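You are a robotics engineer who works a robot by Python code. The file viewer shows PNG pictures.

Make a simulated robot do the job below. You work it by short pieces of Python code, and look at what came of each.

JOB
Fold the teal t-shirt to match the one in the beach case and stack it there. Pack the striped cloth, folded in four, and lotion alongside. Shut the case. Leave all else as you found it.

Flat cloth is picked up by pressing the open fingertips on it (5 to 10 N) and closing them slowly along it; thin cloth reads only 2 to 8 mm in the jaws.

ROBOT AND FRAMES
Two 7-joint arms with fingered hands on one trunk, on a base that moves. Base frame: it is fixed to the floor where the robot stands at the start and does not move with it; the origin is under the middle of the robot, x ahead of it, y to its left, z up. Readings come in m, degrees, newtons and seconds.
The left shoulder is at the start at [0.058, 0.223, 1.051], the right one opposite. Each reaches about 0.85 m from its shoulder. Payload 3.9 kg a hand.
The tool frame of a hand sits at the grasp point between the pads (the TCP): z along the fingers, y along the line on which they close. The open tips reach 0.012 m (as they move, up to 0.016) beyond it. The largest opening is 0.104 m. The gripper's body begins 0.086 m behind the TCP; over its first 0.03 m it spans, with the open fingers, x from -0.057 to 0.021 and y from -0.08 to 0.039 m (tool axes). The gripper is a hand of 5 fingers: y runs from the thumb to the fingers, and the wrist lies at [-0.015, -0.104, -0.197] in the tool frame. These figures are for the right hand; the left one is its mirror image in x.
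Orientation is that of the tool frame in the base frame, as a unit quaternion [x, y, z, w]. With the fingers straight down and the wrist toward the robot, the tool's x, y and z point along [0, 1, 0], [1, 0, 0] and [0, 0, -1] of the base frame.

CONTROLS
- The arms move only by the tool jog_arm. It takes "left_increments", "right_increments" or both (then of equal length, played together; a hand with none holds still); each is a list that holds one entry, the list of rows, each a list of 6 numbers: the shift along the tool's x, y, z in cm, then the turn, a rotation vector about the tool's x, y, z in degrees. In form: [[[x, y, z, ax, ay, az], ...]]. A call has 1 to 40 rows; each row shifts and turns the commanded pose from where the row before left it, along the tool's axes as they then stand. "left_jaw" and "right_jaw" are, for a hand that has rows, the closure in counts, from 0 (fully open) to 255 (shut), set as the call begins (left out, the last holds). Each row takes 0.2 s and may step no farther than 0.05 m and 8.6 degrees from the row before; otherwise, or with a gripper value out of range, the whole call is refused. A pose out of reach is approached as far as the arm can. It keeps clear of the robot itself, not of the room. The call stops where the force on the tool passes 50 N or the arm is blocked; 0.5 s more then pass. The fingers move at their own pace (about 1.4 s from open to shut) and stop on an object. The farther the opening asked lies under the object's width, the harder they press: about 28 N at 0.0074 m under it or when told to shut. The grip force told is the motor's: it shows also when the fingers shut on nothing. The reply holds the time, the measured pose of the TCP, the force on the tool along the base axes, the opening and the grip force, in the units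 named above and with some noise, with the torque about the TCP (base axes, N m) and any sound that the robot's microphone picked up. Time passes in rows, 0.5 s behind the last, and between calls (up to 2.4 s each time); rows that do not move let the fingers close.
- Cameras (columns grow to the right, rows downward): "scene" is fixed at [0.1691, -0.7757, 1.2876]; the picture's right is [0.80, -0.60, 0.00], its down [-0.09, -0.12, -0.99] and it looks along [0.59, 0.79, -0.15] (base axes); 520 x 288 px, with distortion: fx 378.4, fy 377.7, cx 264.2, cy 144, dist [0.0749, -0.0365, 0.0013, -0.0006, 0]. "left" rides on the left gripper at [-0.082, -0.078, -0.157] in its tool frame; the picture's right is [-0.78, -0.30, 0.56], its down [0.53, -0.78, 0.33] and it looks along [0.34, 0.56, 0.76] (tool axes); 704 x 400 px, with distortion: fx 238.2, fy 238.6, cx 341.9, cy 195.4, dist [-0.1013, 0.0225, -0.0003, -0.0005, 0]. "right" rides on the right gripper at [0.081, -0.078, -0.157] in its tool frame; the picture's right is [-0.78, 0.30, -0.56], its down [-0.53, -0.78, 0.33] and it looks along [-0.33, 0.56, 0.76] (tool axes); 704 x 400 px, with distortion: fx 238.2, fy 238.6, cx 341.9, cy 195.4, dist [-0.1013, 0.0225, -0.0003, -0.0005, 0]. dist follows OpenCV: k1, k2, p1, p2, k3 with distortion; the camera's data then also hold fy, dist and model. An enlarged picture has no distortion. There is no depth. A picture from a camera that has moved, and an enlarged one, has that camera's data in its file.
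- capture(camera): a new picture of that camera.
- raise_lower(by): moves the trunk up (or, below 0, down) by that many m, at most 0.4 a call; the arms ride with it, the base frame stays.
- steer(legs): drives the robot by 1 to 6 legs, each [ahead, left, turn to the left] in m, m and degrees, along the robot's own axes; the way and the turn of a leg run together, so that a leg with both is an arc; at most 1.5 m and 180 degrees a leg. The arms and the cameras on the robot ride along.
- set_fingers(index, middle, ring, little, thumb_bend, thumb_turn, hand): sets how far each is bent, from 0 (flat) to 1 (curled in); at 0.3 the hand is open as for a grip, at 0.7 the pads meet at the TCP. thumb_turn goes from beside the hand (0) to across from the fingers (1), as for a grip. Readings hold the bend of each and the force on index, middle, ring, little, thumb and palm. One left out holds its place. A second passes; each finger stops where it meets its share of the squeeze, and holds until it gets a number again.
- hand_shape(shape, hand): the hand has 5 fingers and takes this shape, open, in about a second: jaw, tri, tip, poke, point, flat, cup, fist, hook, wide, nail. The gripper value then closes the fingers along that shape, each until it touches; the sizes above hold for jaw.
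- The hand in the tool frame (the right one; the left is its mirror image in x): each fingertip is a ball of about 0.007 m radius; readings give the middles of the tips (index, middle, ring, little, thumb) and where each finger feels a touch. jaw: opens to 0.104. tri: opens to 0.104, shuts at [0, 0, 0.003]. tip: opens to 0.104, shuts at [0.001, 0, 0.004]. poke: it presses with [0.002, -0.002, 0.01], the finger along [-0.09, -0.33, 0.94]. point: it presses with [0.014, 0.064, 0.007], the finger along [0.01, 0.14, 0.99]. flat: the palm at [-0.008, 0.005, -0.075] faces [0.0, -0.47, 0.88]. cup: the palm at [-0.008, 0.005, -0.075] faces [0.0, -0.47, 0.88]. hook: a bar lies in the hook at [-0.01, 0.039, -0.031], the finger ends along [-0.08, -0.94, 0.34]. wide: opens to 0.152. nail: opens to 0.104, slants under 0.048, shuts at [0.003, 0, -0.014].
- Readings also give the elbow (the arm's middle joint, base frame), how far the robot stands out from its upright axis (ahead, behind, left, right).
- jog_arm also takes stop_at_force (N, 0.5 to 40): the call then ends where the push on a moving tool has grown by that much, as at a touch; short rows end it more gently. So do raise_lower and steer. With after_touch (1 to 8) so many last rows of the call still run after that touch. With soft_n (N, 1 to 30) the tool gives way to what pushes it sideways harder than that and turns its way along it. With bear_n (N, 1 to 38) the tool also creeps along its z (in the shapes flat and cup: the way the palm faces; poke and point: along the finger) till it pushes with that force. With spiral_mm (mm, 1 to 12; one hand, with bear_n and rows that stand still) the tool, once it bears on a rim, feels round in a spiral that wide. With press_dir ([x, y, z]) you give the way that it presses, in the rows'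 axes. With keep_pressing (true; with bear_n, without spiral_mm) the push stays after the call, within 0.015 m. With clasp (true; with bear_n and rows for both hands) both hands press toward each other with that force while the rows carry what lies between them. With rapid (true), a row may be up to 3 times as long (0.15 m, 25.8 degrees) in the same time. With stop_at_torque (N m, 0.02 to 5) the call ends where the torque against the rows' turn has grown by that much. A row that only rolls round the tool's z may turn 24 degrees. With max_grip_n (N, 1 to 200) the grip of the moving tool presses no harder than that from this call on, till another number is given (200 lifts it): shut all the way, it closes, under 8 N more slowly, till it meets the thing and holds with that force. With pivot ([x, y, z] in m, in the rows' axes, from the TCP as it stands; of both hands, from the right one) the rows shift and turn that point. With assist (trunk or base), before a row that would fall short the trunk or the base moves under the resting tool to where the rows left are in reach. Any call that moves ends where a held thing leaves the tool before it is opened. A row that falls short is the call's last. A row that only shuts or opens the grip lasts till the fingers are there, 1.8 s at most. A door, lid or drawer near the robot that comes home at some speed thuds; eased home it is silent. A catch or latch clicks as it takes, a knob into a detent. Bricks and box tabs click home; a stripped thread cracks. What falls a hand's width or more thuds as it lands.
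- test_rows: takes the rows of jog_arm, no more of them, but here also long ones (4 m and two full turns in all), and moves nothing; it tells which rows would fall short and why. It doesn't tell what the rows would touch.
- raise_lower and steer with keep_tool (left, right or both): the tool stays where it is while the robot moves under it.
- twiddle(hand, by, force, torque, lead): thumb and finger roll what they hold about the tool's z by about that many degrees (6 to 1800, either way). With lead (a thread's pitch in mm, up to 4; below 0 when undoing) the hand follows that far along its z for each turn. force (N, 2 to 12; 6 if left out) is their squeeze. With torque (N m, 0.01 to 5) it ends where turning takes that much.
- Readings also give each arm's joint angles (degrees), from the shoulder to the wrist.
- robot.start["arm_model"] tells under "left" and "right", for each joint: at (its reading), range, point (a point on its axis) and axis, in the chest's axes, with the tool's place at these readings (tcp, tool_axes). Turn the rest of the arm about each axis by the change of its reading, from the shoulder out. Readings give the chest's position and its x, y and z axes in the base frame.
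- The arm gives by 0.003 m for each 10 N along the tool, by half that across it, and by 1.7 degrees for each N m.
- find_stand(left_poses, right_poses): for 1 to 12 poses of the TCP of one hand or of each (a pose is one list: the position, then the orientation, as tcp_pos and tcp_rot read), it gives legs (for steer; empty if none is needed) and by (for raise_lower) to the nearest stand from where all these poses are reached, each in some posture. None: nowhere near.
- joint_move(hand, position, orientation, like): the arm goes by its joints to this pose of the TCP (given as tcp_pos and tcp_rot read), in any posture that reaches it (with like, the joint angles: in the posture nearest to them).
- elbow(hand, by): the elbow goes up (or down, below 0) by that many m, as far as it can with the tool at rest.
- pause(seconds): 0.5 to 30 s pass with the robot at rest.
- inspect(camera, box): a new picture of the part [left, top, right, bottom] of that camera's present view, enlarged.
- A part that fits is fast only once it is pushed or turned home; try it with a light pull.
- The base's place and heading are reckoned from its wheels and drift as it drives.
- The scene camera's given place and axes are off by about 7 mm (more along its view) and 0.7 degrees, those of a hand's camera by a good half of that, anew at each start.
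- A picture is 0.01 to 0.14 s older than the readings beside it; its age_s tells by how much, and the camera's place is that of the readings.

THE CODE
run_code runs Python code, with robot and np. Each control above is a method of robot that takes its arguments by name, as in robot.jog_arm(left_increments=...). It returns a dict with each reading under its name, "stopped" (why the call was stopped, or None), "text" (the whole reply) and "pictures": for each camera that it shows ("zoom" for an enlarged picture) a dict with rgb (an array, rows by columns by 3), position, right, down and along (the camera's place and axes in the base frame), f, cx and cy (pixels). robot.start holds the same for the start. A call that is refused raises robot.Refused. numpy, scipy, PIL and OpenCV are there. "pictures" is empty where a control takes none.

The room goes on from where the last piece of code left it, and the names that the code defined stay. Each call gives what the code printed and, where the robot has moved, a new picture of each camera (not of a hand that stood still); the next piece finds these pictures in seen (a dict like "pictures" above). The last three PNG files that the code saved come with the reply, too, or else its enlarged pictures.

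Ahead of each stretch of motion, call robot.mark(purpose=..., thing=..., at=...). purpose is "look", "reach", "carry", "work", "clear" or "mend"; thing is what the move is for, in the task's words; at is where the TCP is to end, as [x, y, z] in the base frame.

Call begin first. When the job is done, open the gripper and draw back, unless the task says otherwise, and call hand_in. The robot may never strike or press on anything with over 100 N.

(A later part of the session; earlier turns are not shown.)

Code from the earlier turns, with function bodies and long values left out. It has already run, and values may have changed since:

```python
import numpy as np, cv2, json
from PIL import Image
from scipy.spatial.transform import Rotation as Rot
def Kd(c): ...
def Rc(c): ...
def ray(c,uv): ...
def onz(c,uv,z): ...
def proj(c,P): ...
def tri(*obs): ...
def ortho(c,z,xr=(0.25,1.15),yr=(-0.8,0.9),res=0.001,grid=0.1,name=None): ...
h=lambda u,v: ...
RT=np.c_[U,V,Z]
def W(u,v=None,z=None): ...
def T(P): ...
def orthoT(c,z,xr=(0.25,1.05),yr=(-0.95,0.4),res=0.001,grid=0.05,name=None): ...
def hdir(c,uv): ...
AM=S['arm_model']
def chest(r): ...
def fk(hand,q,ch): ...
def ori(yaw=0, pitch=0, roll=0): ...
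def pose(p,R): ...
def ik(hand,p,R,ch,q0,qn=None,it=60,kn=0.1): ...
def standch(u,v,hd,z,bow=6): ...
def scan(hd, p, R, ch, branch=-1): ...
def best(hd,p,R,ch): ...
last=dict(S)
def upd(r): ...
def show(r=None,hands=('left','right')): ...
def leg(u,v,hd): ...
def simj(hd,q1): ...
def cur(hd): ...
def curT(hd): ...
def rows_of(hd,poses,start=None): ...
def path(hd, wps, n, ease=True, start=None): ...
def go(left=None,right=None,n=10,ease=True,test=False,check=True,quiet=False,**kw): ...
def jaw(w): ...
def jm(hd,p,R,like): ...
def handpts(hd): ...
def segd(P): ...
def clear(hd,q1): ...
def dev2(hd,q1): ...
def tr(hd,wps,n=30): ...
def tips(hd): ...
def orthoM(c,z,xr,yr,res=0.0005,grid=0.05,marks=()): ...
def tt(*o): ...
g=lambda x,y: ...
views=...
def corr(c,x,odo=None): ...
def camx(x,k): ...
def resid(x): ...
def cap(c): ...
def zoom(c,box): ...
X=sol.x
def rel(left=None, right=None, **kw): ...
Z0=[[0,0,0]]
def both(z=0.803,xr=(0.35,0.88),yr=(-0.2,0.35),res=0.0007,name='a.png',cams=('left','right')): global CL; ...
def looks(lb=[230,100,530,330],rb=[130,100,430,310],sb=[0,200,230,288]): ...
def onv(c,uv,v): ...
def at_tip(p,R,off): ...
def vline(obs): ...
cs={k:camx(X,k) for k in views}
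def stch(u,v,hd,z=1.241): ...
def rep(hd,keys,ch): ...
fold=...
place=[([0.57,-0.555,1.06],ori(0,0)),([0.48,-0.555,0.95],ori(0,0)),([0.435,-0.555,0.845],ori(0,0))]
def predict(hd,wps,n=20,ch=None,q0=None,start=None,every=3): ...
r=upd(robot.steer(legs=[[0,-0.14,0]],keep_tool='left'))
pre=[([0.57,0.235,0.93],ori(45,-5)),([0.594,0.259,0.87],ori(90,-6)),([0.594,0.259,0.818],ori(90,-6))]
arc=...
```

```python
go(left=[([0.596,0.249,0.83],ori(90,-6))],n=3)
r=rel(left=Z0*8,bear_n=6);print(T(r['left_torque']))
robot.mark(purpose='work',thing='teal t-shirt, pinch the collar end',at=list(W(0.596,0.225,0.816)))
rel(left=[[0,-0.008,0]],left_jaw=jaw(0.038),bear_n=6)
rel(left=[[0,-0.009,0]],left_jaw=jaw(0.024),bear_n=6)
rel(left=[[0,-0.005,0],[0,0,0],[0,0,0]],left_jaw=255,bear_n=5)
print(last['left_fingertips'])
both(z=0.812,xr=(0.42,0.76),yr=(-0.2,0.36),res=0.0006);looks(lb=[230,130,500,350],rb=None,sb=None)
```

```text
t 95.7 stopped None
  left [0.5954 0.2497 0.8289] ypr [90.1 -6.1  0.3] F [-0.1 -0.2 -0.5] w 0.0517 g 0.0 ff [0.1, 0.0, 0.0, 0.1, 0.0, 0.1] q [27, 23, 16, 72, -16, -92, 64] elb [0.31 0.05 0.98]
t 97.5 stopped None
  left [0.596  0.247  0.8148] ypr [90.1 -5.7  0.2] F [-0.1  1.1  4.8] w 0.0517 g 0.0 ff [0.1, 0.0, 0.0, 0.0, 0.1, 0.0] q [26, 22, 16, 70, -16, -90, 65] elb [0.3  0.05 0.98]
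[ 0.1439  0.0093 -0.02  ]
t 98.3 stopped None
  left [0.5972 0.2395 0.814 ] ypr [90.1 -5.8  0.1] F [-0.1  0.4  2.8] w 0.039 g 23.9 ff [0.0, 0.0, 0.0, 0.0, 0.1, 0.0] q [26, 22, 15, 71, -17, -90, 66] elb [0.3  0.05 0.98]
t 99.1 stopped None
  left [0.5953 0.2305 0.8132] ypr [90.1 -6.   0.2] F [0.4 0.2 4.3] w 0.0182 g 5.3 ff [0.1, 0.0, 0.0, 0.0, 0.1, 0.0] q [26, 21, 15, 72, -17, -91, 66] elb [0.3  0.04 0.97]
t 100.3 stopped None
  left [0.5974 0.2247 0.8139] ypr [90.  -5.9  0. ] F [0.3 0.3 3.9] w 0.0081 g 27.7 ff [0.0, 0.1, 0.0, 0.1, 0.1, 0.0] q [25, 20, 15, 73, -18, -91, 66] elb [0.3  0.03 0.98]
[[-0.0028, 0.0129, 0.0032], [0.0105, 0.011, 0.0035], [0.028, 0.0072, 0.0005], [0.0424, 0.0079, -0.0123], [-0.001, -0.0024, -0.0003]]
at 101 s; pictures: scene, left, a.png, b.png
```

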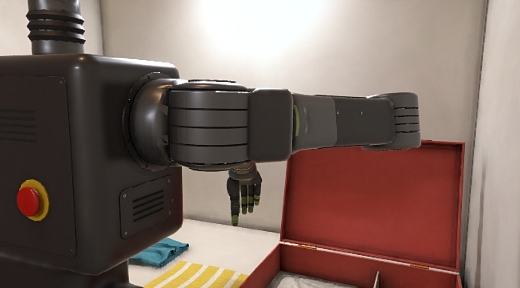

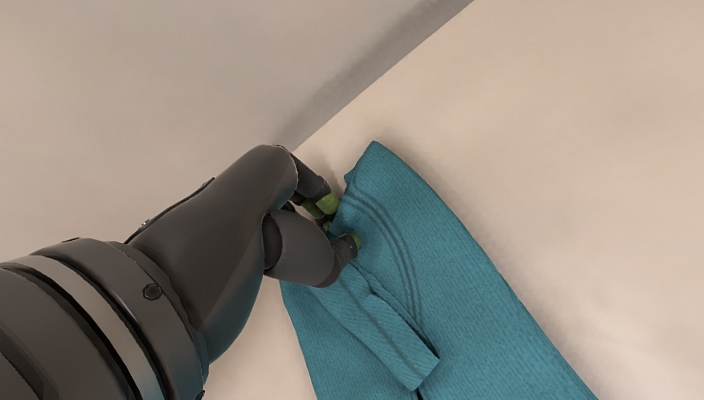

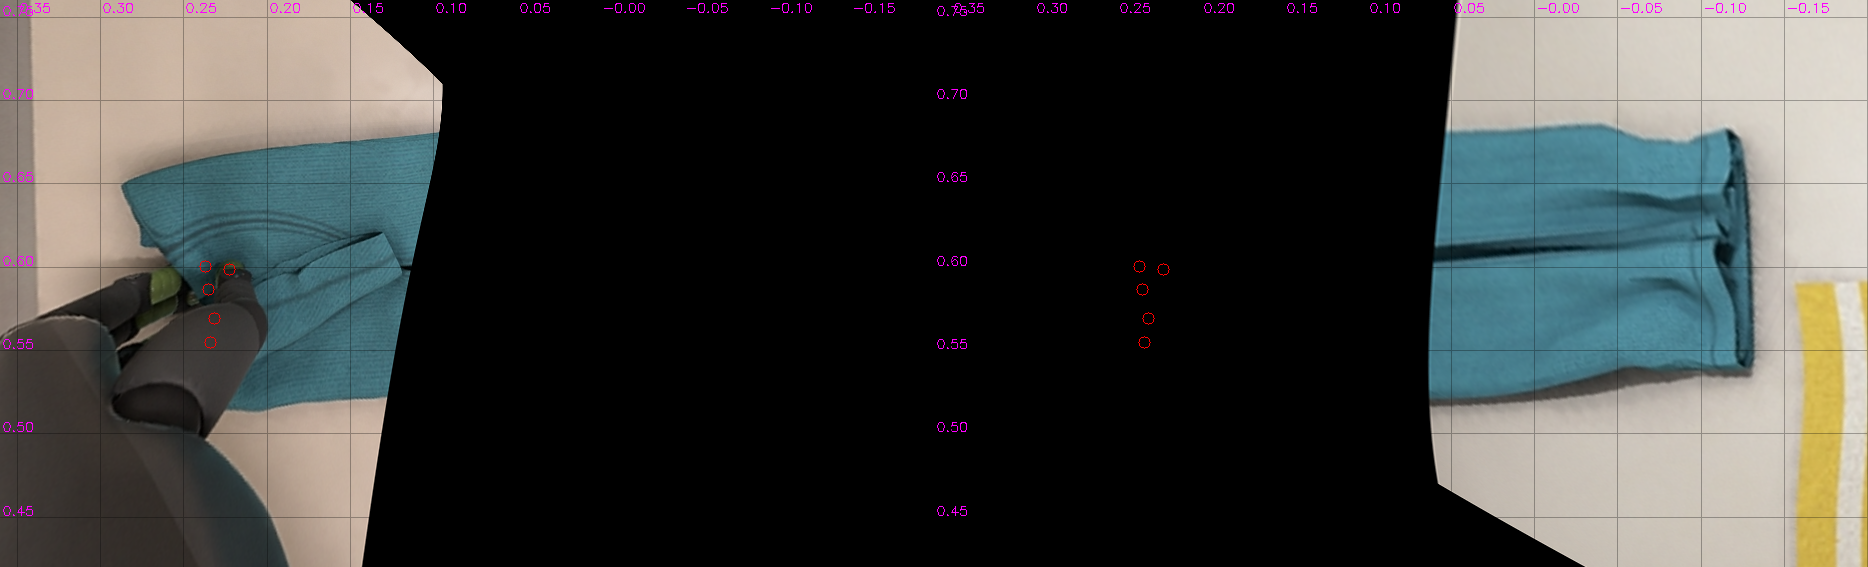

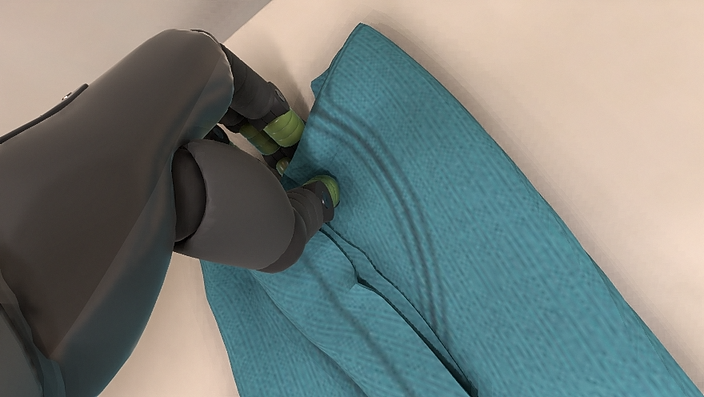

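```python
robot.mark(purpose='work',thing='teal t-shirt, fold in half',at=list(W(0.603,-0.035,0.86)))
go(left=[([0.597,0.22,0.84],ori(90,-6)),([0.597,0.19,0.90],ori(90,-3)),([0.598,0.135,0.94],ori(90,0)),([0.599,0.075,0.948],ori(90,3))],n=12)
both(z=0.812,xr=(0.42,0.76),yr=(-0.2,0.36),res=0.0006);looks(lb=[200,130,600,400],rb=[0,0,300,170],sb=None)
```

```text
t 105.0 stopped None
  left [0.5991 0.0753 0.9443] ypr [89.9  2.8  0.2] F [-0.5 -0.6 -0.3] w 0.007 g 28.3 ff [0.0, 0.0, 0.0, 0.0, 0.0, 0.0] q [30, 3, 5, 98, -45, -115, 60] elb [ 0.33 -0.07  0.96]
at 106 s; pictures: scene, left, a.png, b.png
```

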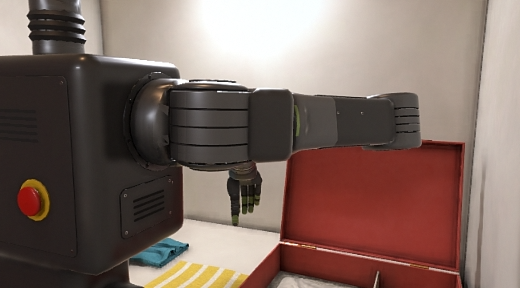

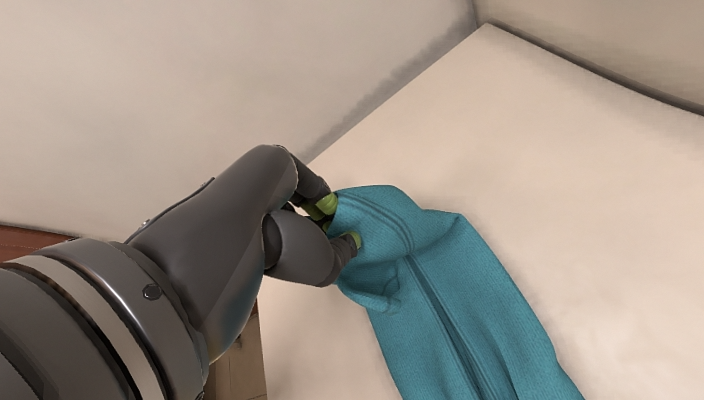

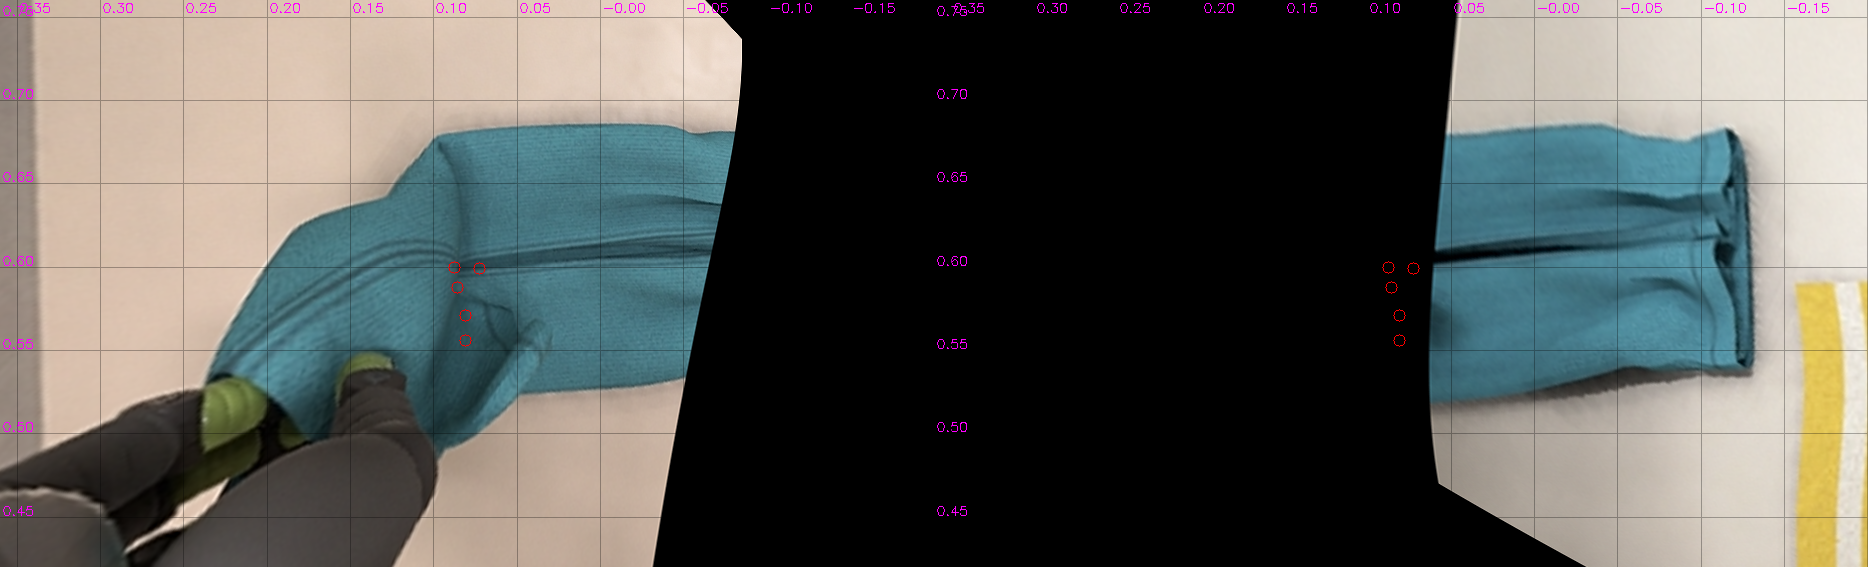

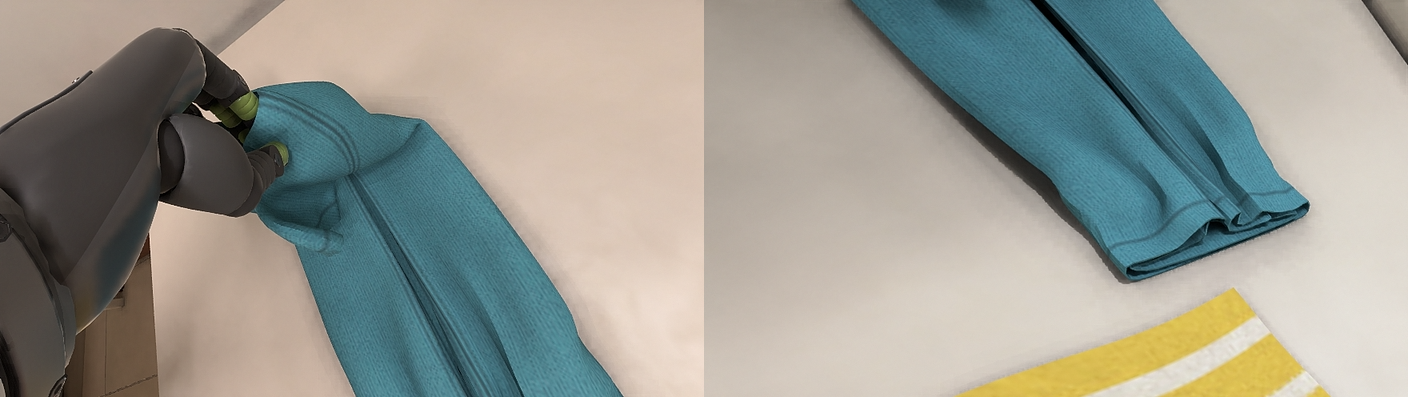

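```python
go(left=[([0.601,0.02,0.93],ori(90,7)),([0.603,-0.022,0.895],ori(90,11)),([0.604,-0.04,0.864],ori(90,14))],n=9)
both(z=0.825,xr=(0.42,0.76),yr=(-0.2,0.2),res=0.0005);looks(lb=[200,100,600,400],rb=[0,0,300,170],sb=[110,200,230,288])
```

```text
t 110.4 stopped None
  left [ 0.6027 -0.04    0.8643] ypr [90.1 13.8  0.1] F [-0.7  0.5  0.8] w 0.0067 g 27.8 ff [0.0, 0.0, 0.0, 0.0, 0.1, 0.1] q [25, -3, -16, 85, -51, -115, 85] elb [ 0.31 -0.11  0.95]
at 112 s; pictures: scene, left, a.png, b.png, c.png
```

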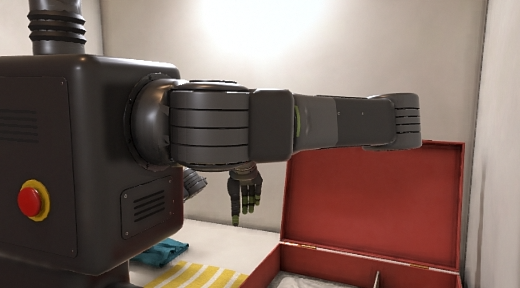

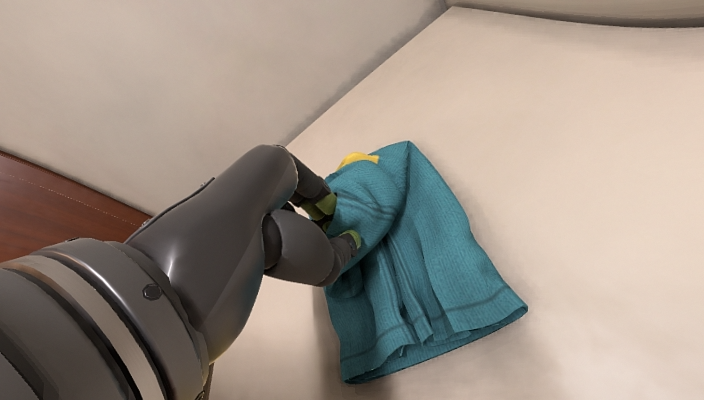

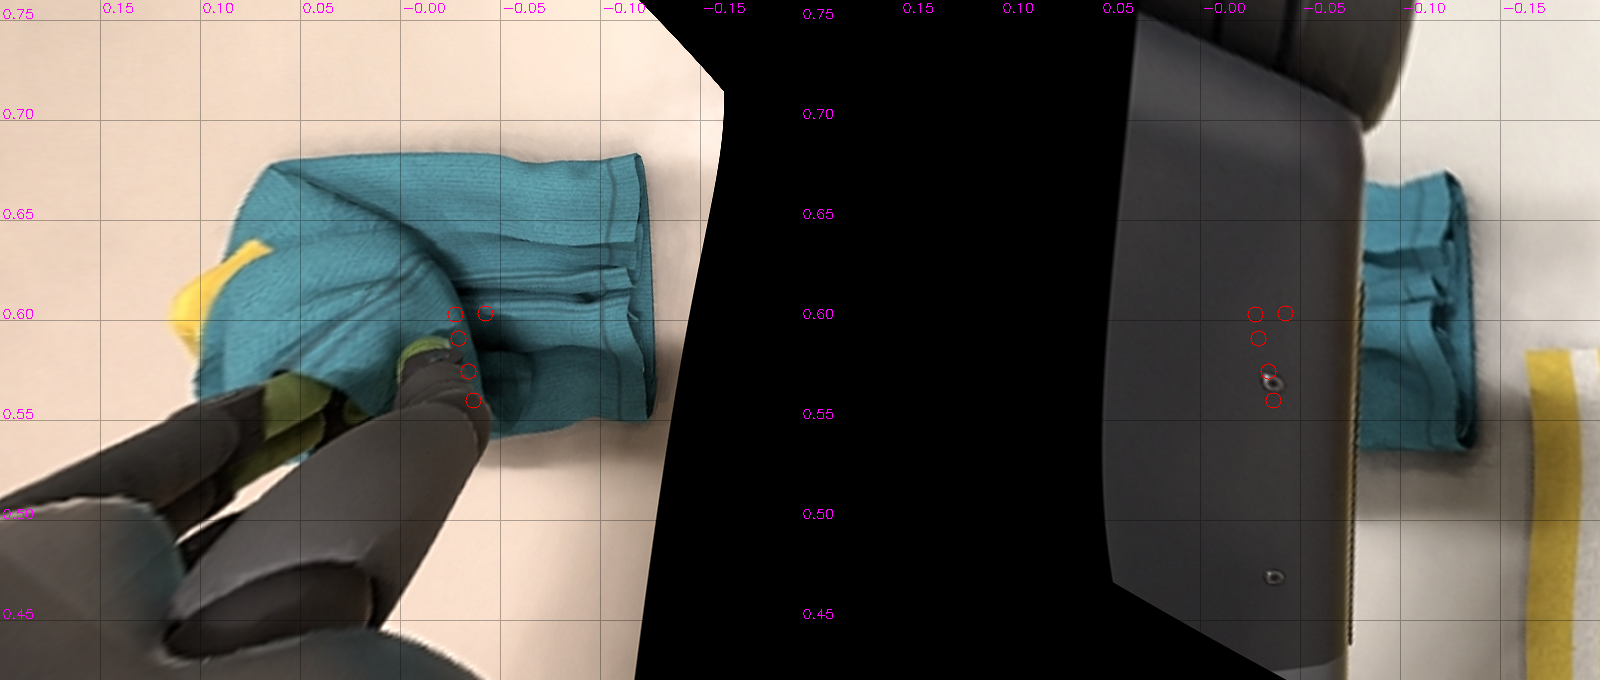

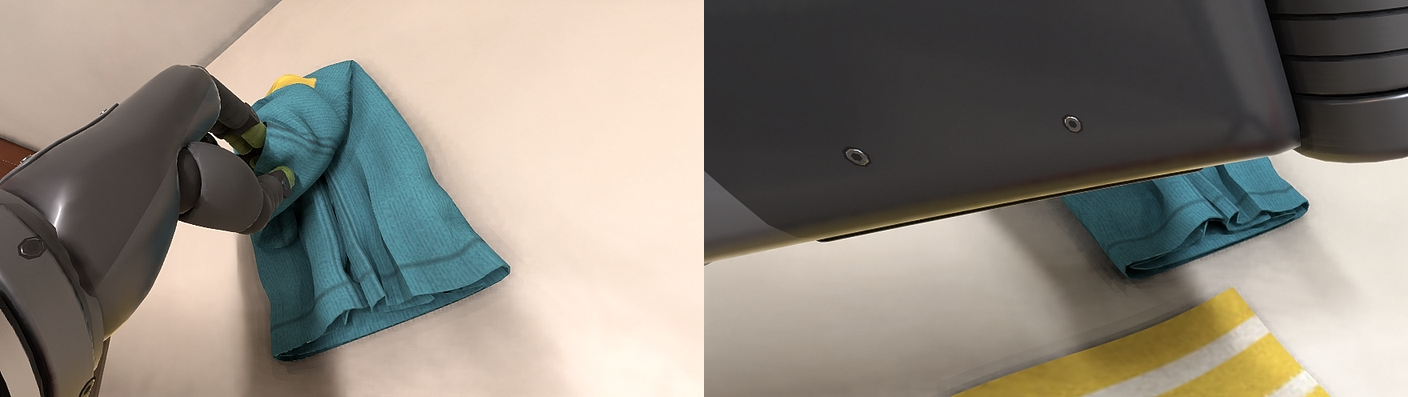

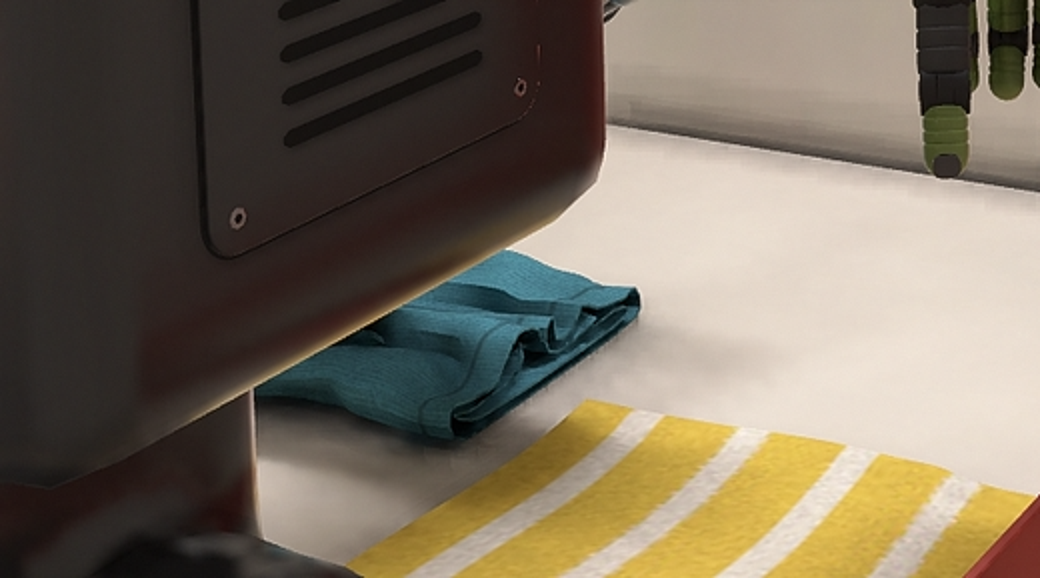

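```python
go(left=[([0.603,-0.052,0.868],ori(90,10))],n=4,left_jaw=jaw(0.06))
go(left=[([0.603,-0.048,0.90],ori(85,5)),([0.6,-0.02,0.93],ori(60,0))],n=6,left_jaw=0)
both(z=0.83,xr=(0.42,0.76),yr=(-0.2,0.2),res=0.0005);looks(lb=[200,100,600,400],rb=[0,0,300,170],sb=None)
```

```text
t 115.0 stopped None
  left [ 0.6044 -0.0533  0.8687] ypr [90.2 10.1  0.4] F [ 0.3  0.1 -0.2] w 0.0593 g 0.1 ff [0.0, 0.0, 0.1, 0.0, 0.0, 0.0] q [25, -5, -14, 86, -50, -115, 83] elb [ 0.31 -0.12  0.95]
t 116.7 stopped None
  left [ 0.5989 -0.0188  0.9297] ypr [59.9  0.5 -0.2] F [-1.2 -0.1 -0.2] w 0.0994 g 0.1 ff [0.0, 0.0, 0.0, 0.0, 0.0, 0.0] q [22, 5, -8, 110, -28, -112, 51] elb [ 0.3  -0.06  0.95]
at 118 s; pictures: scene, left, a.png, b.png
```

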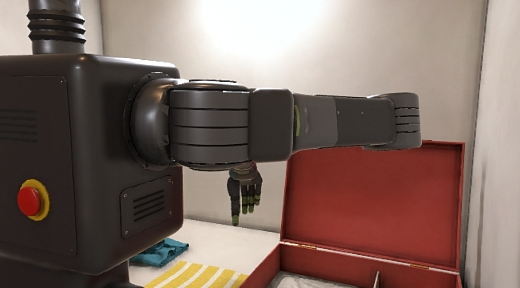

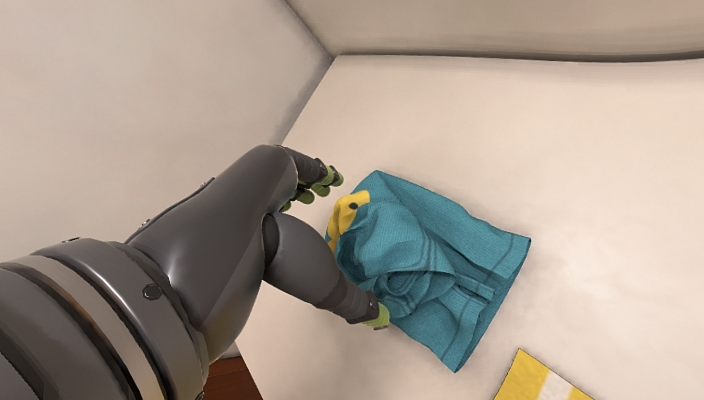

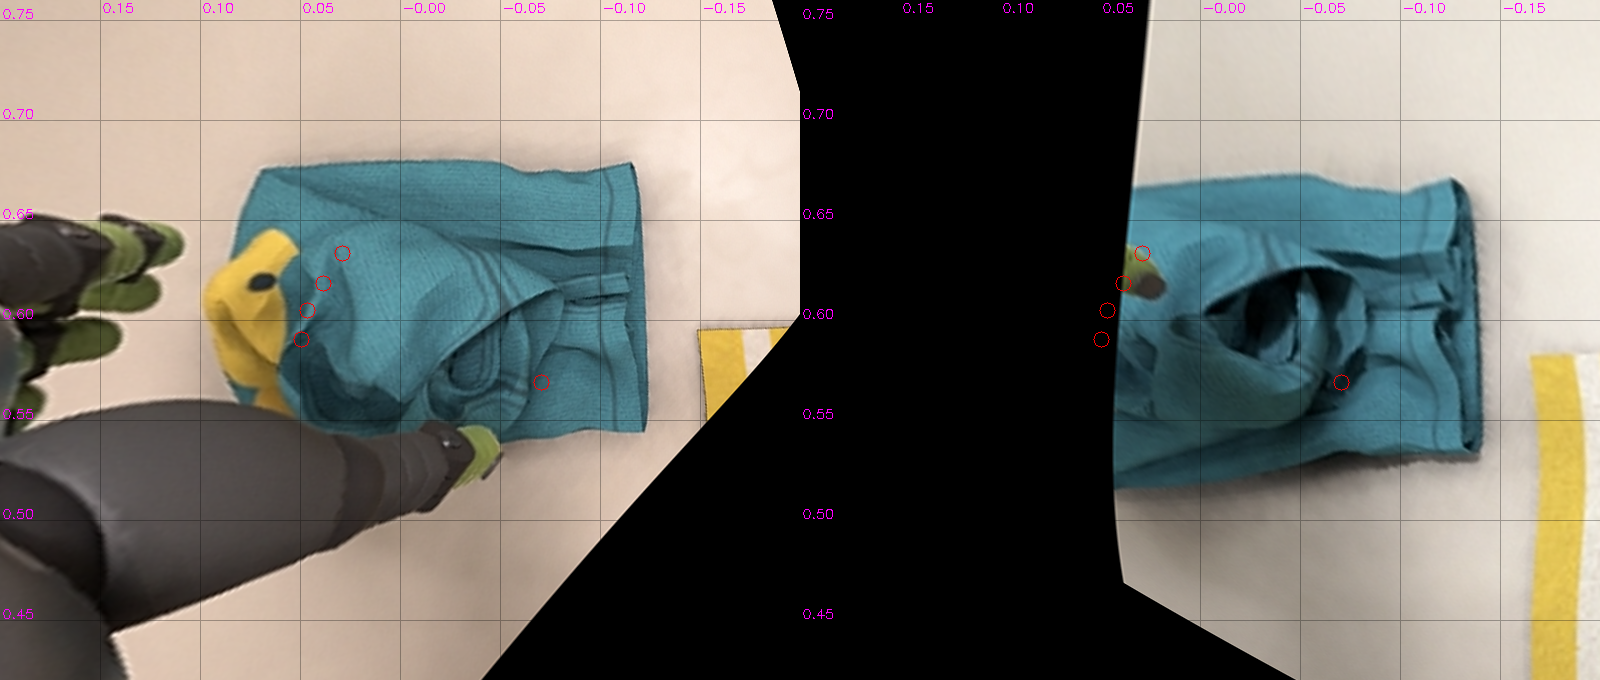

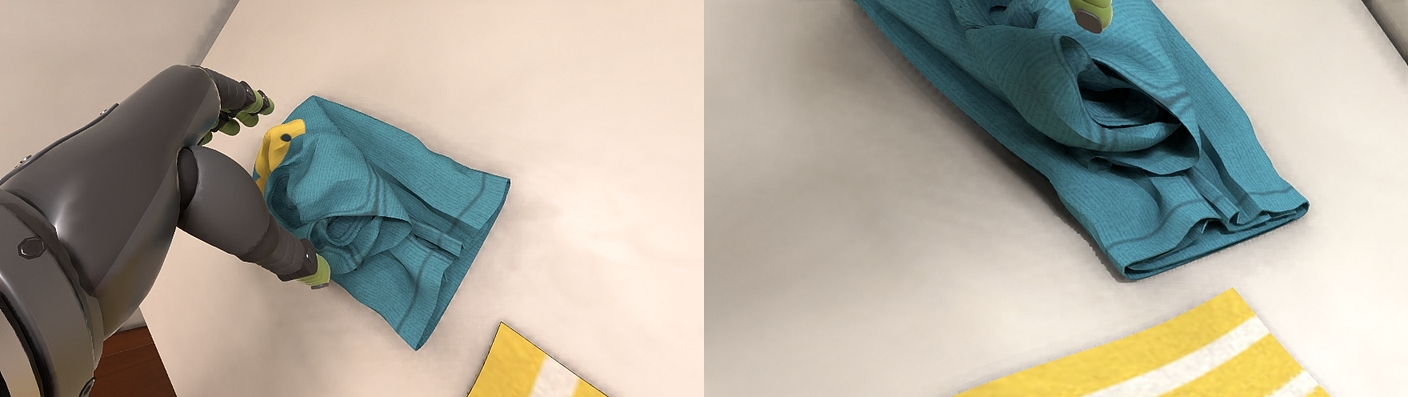

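```python
zl=zoom('left',[310,165,510,345]);zr=zoom('right',[90,0,270,110])
Image.fromarray(zl['rgb']).resize((1408,794),Image.LANCZOS).save('a.png');Image.fromarray(zr['rgb']).resize((1408,794),Image.LANCZOS).save('b.png')
print(T(zl['position']),T(zr['position']))
```

```text
[ 0.6253 -0.1216  1.0827] [ 0.4468 -0.3111  1.1492]
at 120 s; pictures: a.png, b.png
```

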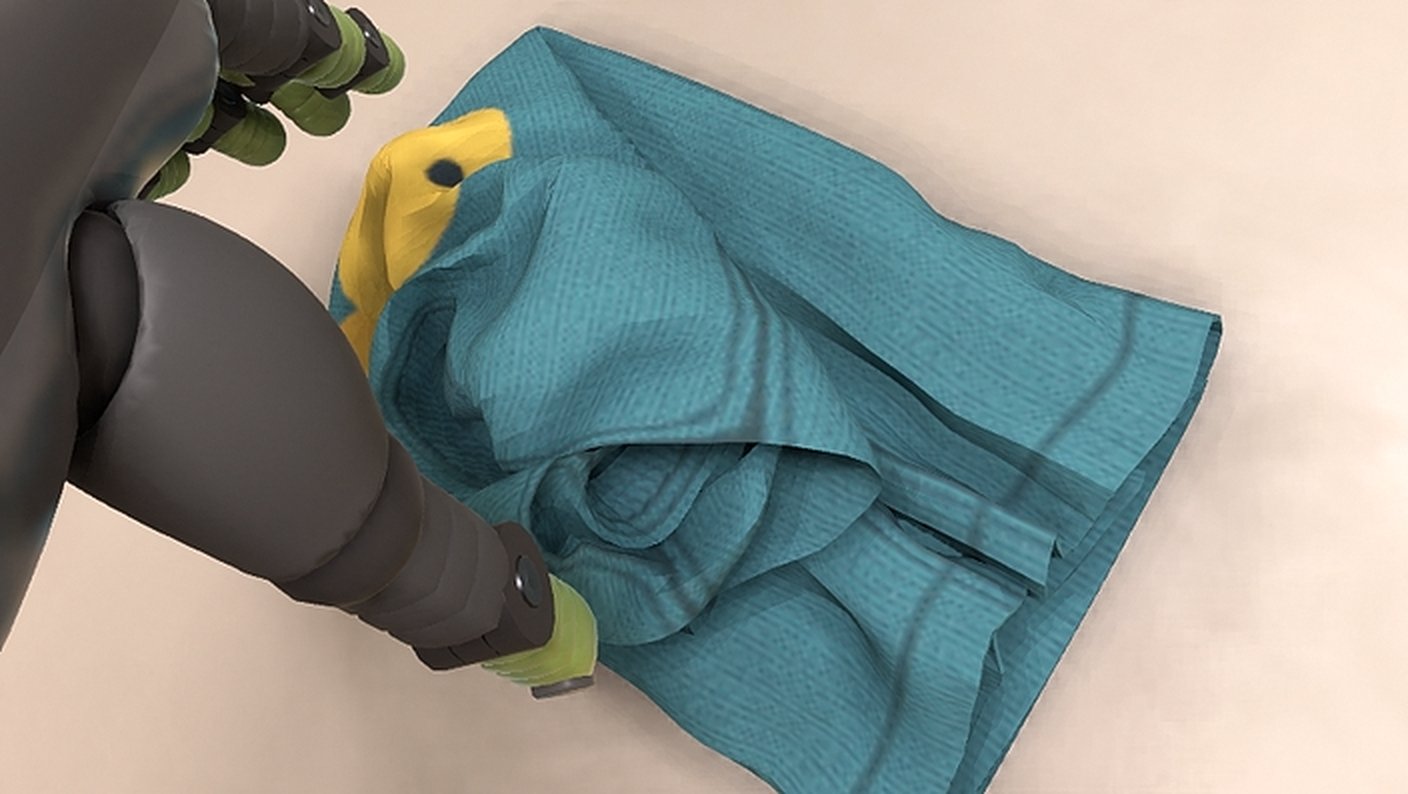

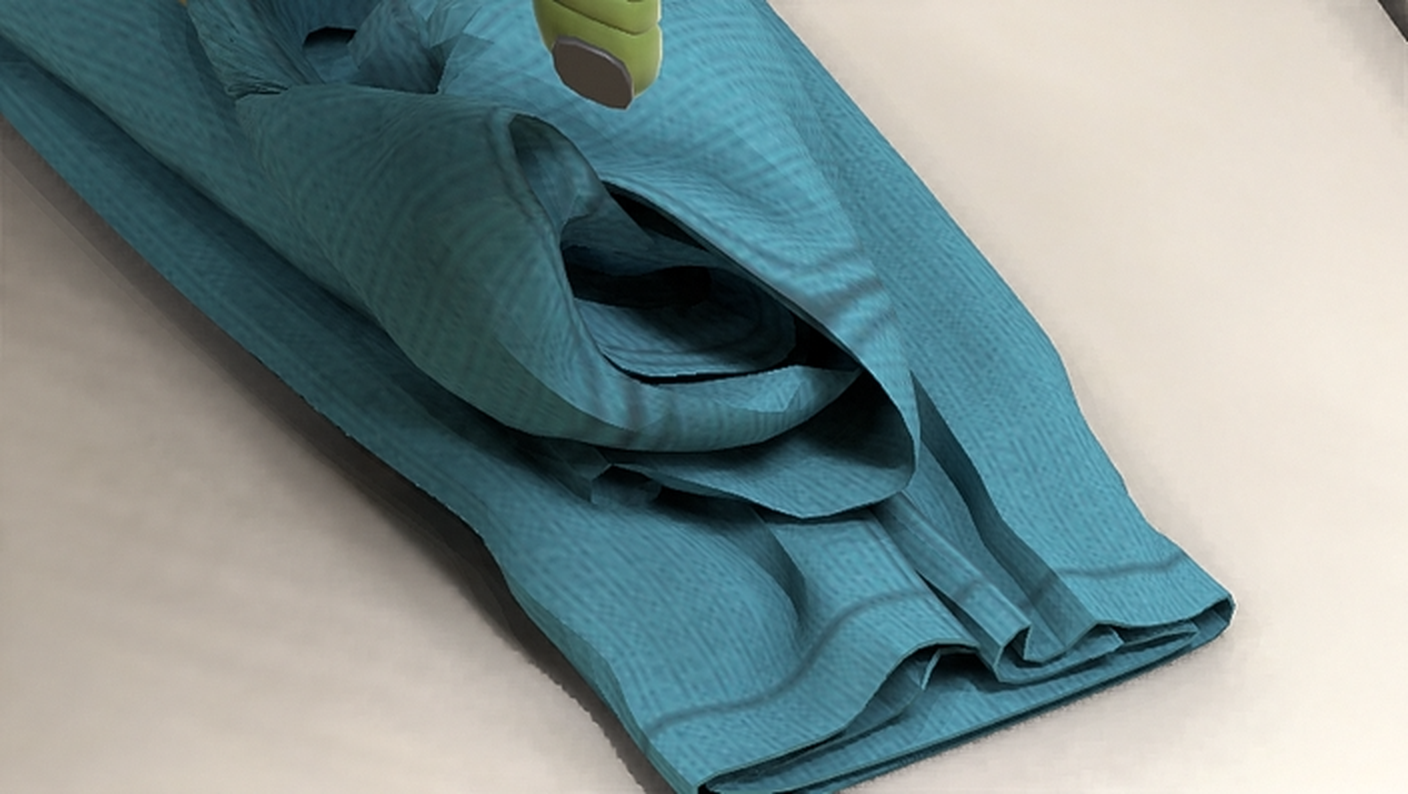

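```python
H=lambda x,y:((x-.5)/2,(y-.5)/2)
for nm,a,b in [('seam1',(755,441),(797,298)),('seam2',(790,445),(830,335)),('corner',(878,465),(915,420)),('near seam',(680,590),(630,410)),('near top',(565,460),(515,115)),('far sh',(505,470),(440,92)),('far edge',(600,445),(610,185)),('hemF',(1220,315),(1232,600)),('collar',(640,548),(660,380)),('neck hole',(400,380),(330,35))]:
    print(nm,tt((zl,H(*a)),(zr,H(*b))))
def epi(c1,uv,c2,zs):
    return [(z,T(onz(c1,uv,z))[:2].round(3).tolist(),(proj(c2,onz(c1,uv,z))[0]*2).round().tolist()) for z in zs]
for uv in ((505,470),(560,460),(550,160),(400,330),(500,330),(445,172)): print(uv,epi(zl,H(*uv),zr,(0.83,0.85,0.87,0.89)))
```

```text
seam1 (array([ 0.6067, -0.0616,  0.8613]), [0.0014, 0.0014])
seam2 (array([ 0.61  , -0.0669,  0.8571]), [0.0014, 0.0014])
corner (array([ 0.6171, -0.0821,  0.8504]), [0.0004, 0.0004])
near seam (array([ 0.5692, -0.0623,  0.8433]), [0.0011, 0.0011])
near top (array([ 0.578 , -0.0308,  0.8714]), [0.0035, 0.0035])
far sh (array([ 0.5685, -0.0214,  0.87  ]), [0.001, 0.001])
far edge (array([ 0.5867, -0.0358,  0.8645]), [0.0003, 0.0003])
hemF (array([ 0.6847, -0.1152,  0.8089]), [0.0004, 0.0004])
collar (array([ 0.5747, -0.0552,  0.8472]), [0.0059, 0.0059])
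neck hole (array([0.5661, 0.0235, 0.8476]), [0.0059, 0.0059])
(505, 470) [(0.83, [0.559, -0.004], [373.0, 211.0]), (0.85, [0.564, -0.013], [411.0, 159.0]), (0.87, [0.569, -0.022], [453.0, 101.0]), (0.89, [0.574, -0.032], [499.0, 38.0])]
(560, 460) [(0.83, [0.571, -0.016], [482.0, 256.0]), (0.85, [0.575, -0.024], [516.0, 204.0]), (0.87, [0.579, -0.032], [552.0, 146.0]), (0.89, [0.584, -0.041], [592.0, 82.0])]
(550, 160) [(0.83, [0.64, 0.038], [660.0, 16.0]), (0.85, [0.638, 0.025], [684.0, -23.0]), (0.87, [0.637, 0.012], [711.0, -67.0]), (0.89, [0.636, -0.0], [740.0, -115.0])]
(400, 330) [(0.83, [0.57, 0.051], [243.0, -37.0]), (0.85, [0.574, 0.037], [287.0, -80.0]), (0.87, [0.578, 0.024], [334.0, -127.0]), (0.89, [0.583, 0.01], [387.0, -179.0])]
(500, 330) [(0.83, [0.589, 0.021], [458.0, 93.0]), (0.85, [0.592, 0.01], [492.0, 47.0]), (0.87, [0.595, -0.002], [529.0, -3.0]), (0.89, [0.598, -0.013], [569.0, -58.0])]
(445, 172) [(0.83, [0.619, 0.069], [461.0, -112.0]), (0.85, [0.62, 0.054], [494.0, -149.0]), (0.87, [0.62, 0.039], [529.0, -190.0]), (0.89, [0.62, 0.024], [569.0, -234.0])]
at 120 s; pictures: none, as the robot has not moved
```

```python
robot.mark(purpose='mend',thing='teal t-shirt, spread the rolled shoulders',at=list(W(0.604,-0.12,0.845)))
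go(left=[([0.585,0.0,0.93],ori(28,0)),([0.57,0.012,0.905],ori(0,0))],n=10,left_jaw=jaw(0.008))
zl2=zoom('left',[280,130,500,330]);zr=zoom('right',[70,0,270,110])
Image.fromarray(zl2['rgb']).resize((1408,794),Image.LANCZOS).save('b.png');Image.fromarray(zr['rgb']).resize((1408,794),Image.LANCZOS).save('c.png')
both(z=0.85,xr=(0.46,0.72),yr=(-0.16,0.14),res=0.0004)
```

```text
t 122.4 stopped None
  left [0.5703 0.0122 0.9051] ypr [ 0.1  0.  -0.3] F [ 0.3 -0.2  0.3] w 0.0072 g 0.1 ff [0.1, 0.1, 0.1, 0.0, 0.0, 0.0] q [6, 27, 4, 118, 25, -86, 9] elb [0.21 0.06 0.95]
at 124 s; pictures: scene, left, b.png, c.png, a.png
```

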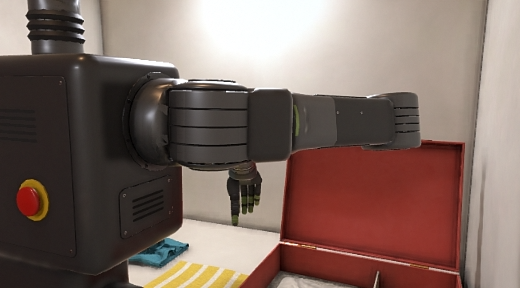

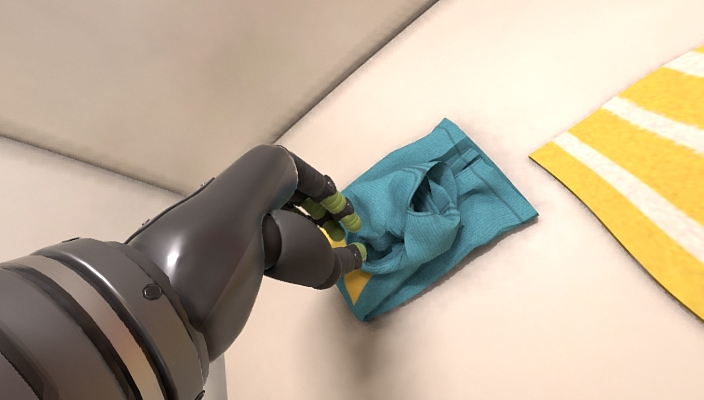

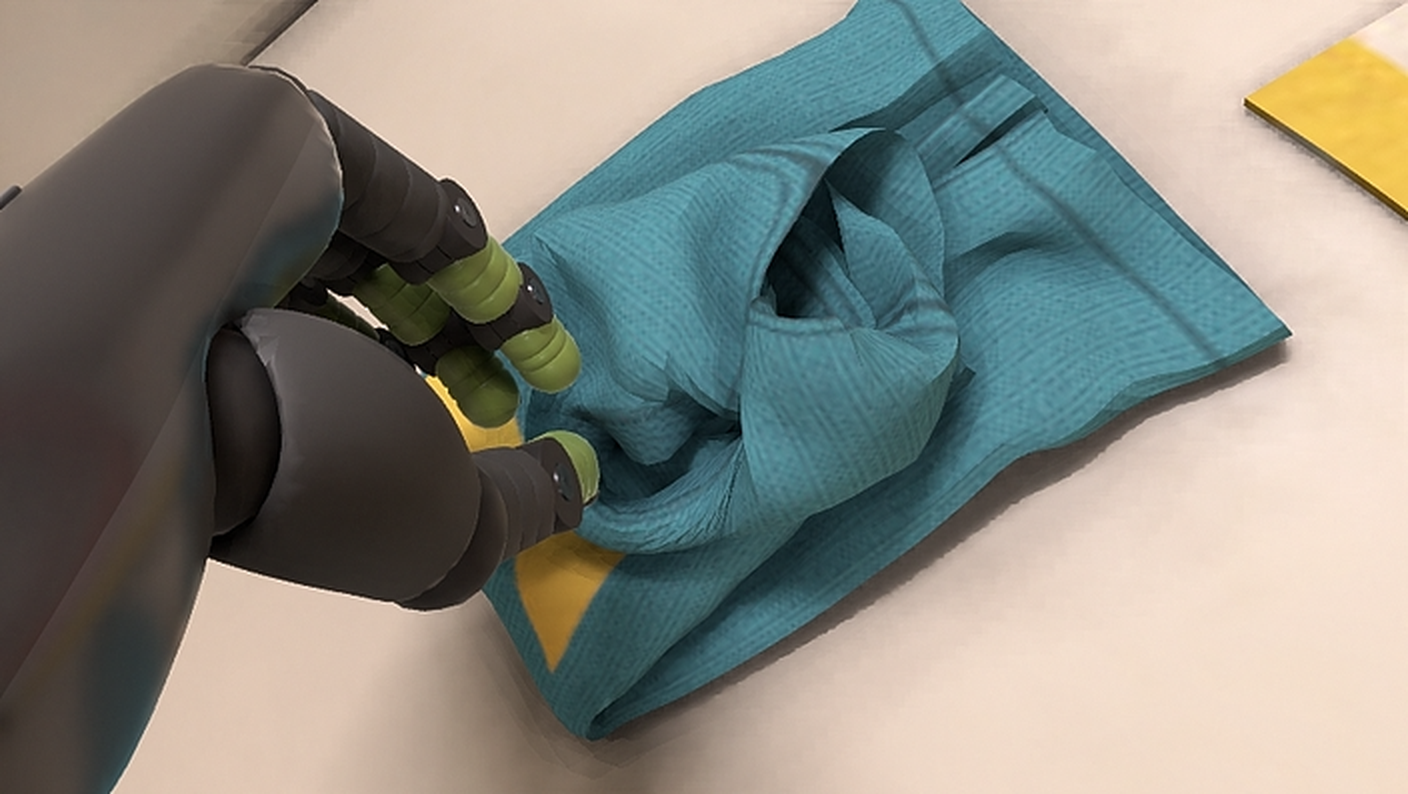

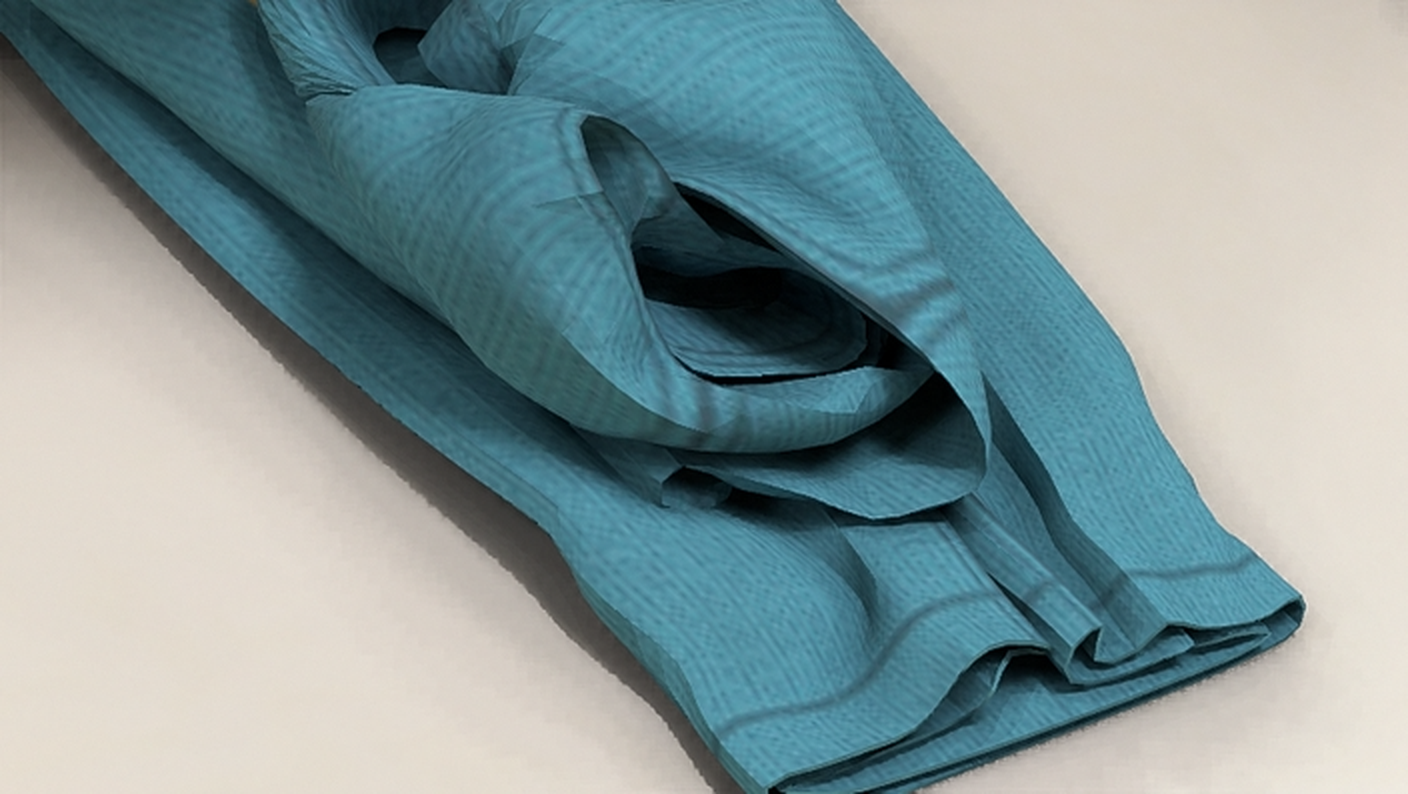

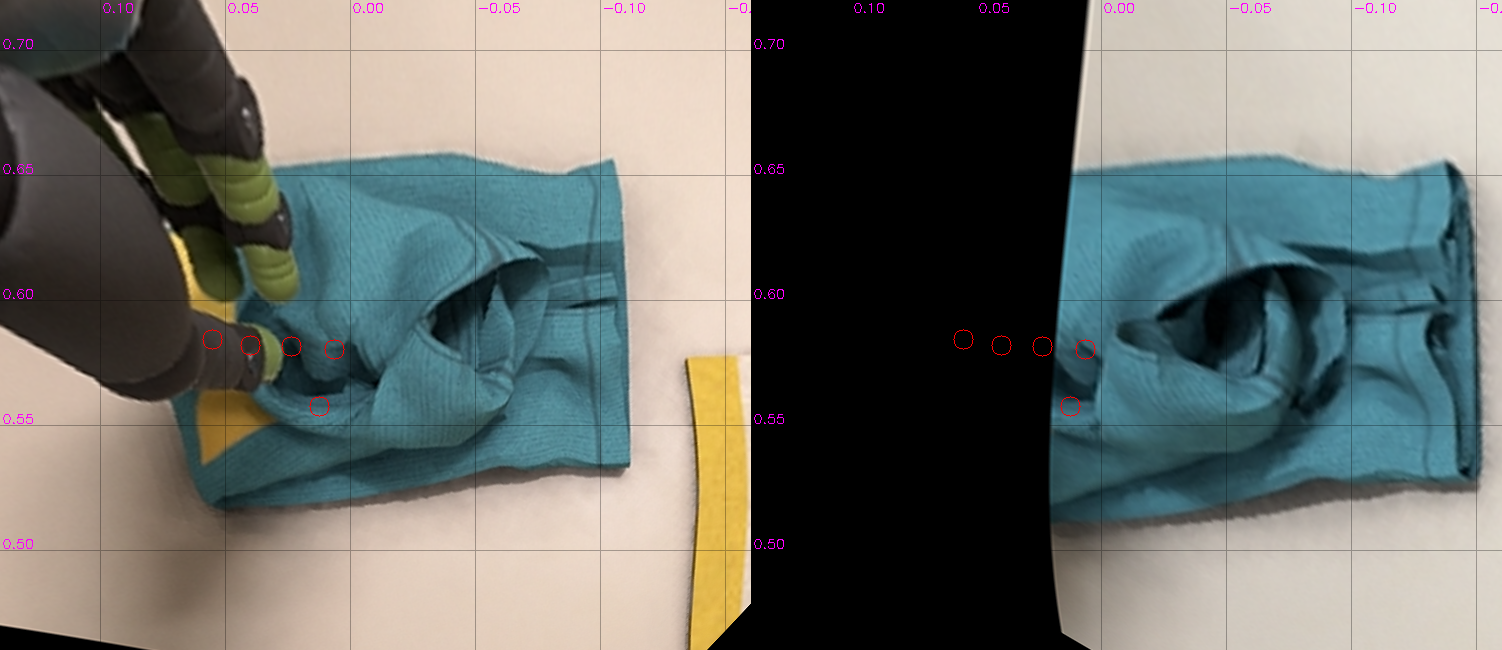

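```python
go(left=[([0.573,0.009,0.875],ori()),([0.573,0.007,0.85],ori())],n=5,left_jaw=jaw(0.003))
go(left=[([0.579,-0.015,0.849],ori()),([0.588,-0.04,0.848],ori())],n=5,left_jaw=jaw(0.05))
def look2(lb=[270,110,520,330],rb=[70,0,290,130],z=0.84):
    Image.fromarray(zoom('left',lb)['rgb']).resize((1408,794),Image.LANCZOS).save('b.png');Image.fromarray(zoom('right',rb)['rgb']).resize((1408,794),Image.LANCZOS).save('c.png')
    both(z=z,xr=(0.46,0.72),yr=(-0.18,0.14),res=0.0004)
look2()
```

```text
t 127.5 stopped None
  left [0.5736 0.0074 0.8494] ypr [-0.  -0.  -0.2] F [ 0.1 -0.6 -0.6] w 0.0029 g 0.1 ff [0.0, 0.0, 0.1, 0.0, 0.0, 0.1] q [3, 25, 2, 113, 22, -77, 8] elb [0.18 0.05 0.95]
t 128.9 stopped None
  left [ 0.588  -0.0396  0.8475] ypr [-0.1 -0.1  0.5] F [-0.2  1.  -0.2] w 0.0489 g 0.1 ff [0.0, 0.0, 0.1, 0.0, 0.1, 0.1] q [6, 20, -5, 112, 14, -78, 12] elb [0.2  0.03 0.94]
at 131 s; pictures: scene, left, b.png, c.png, a.png
```

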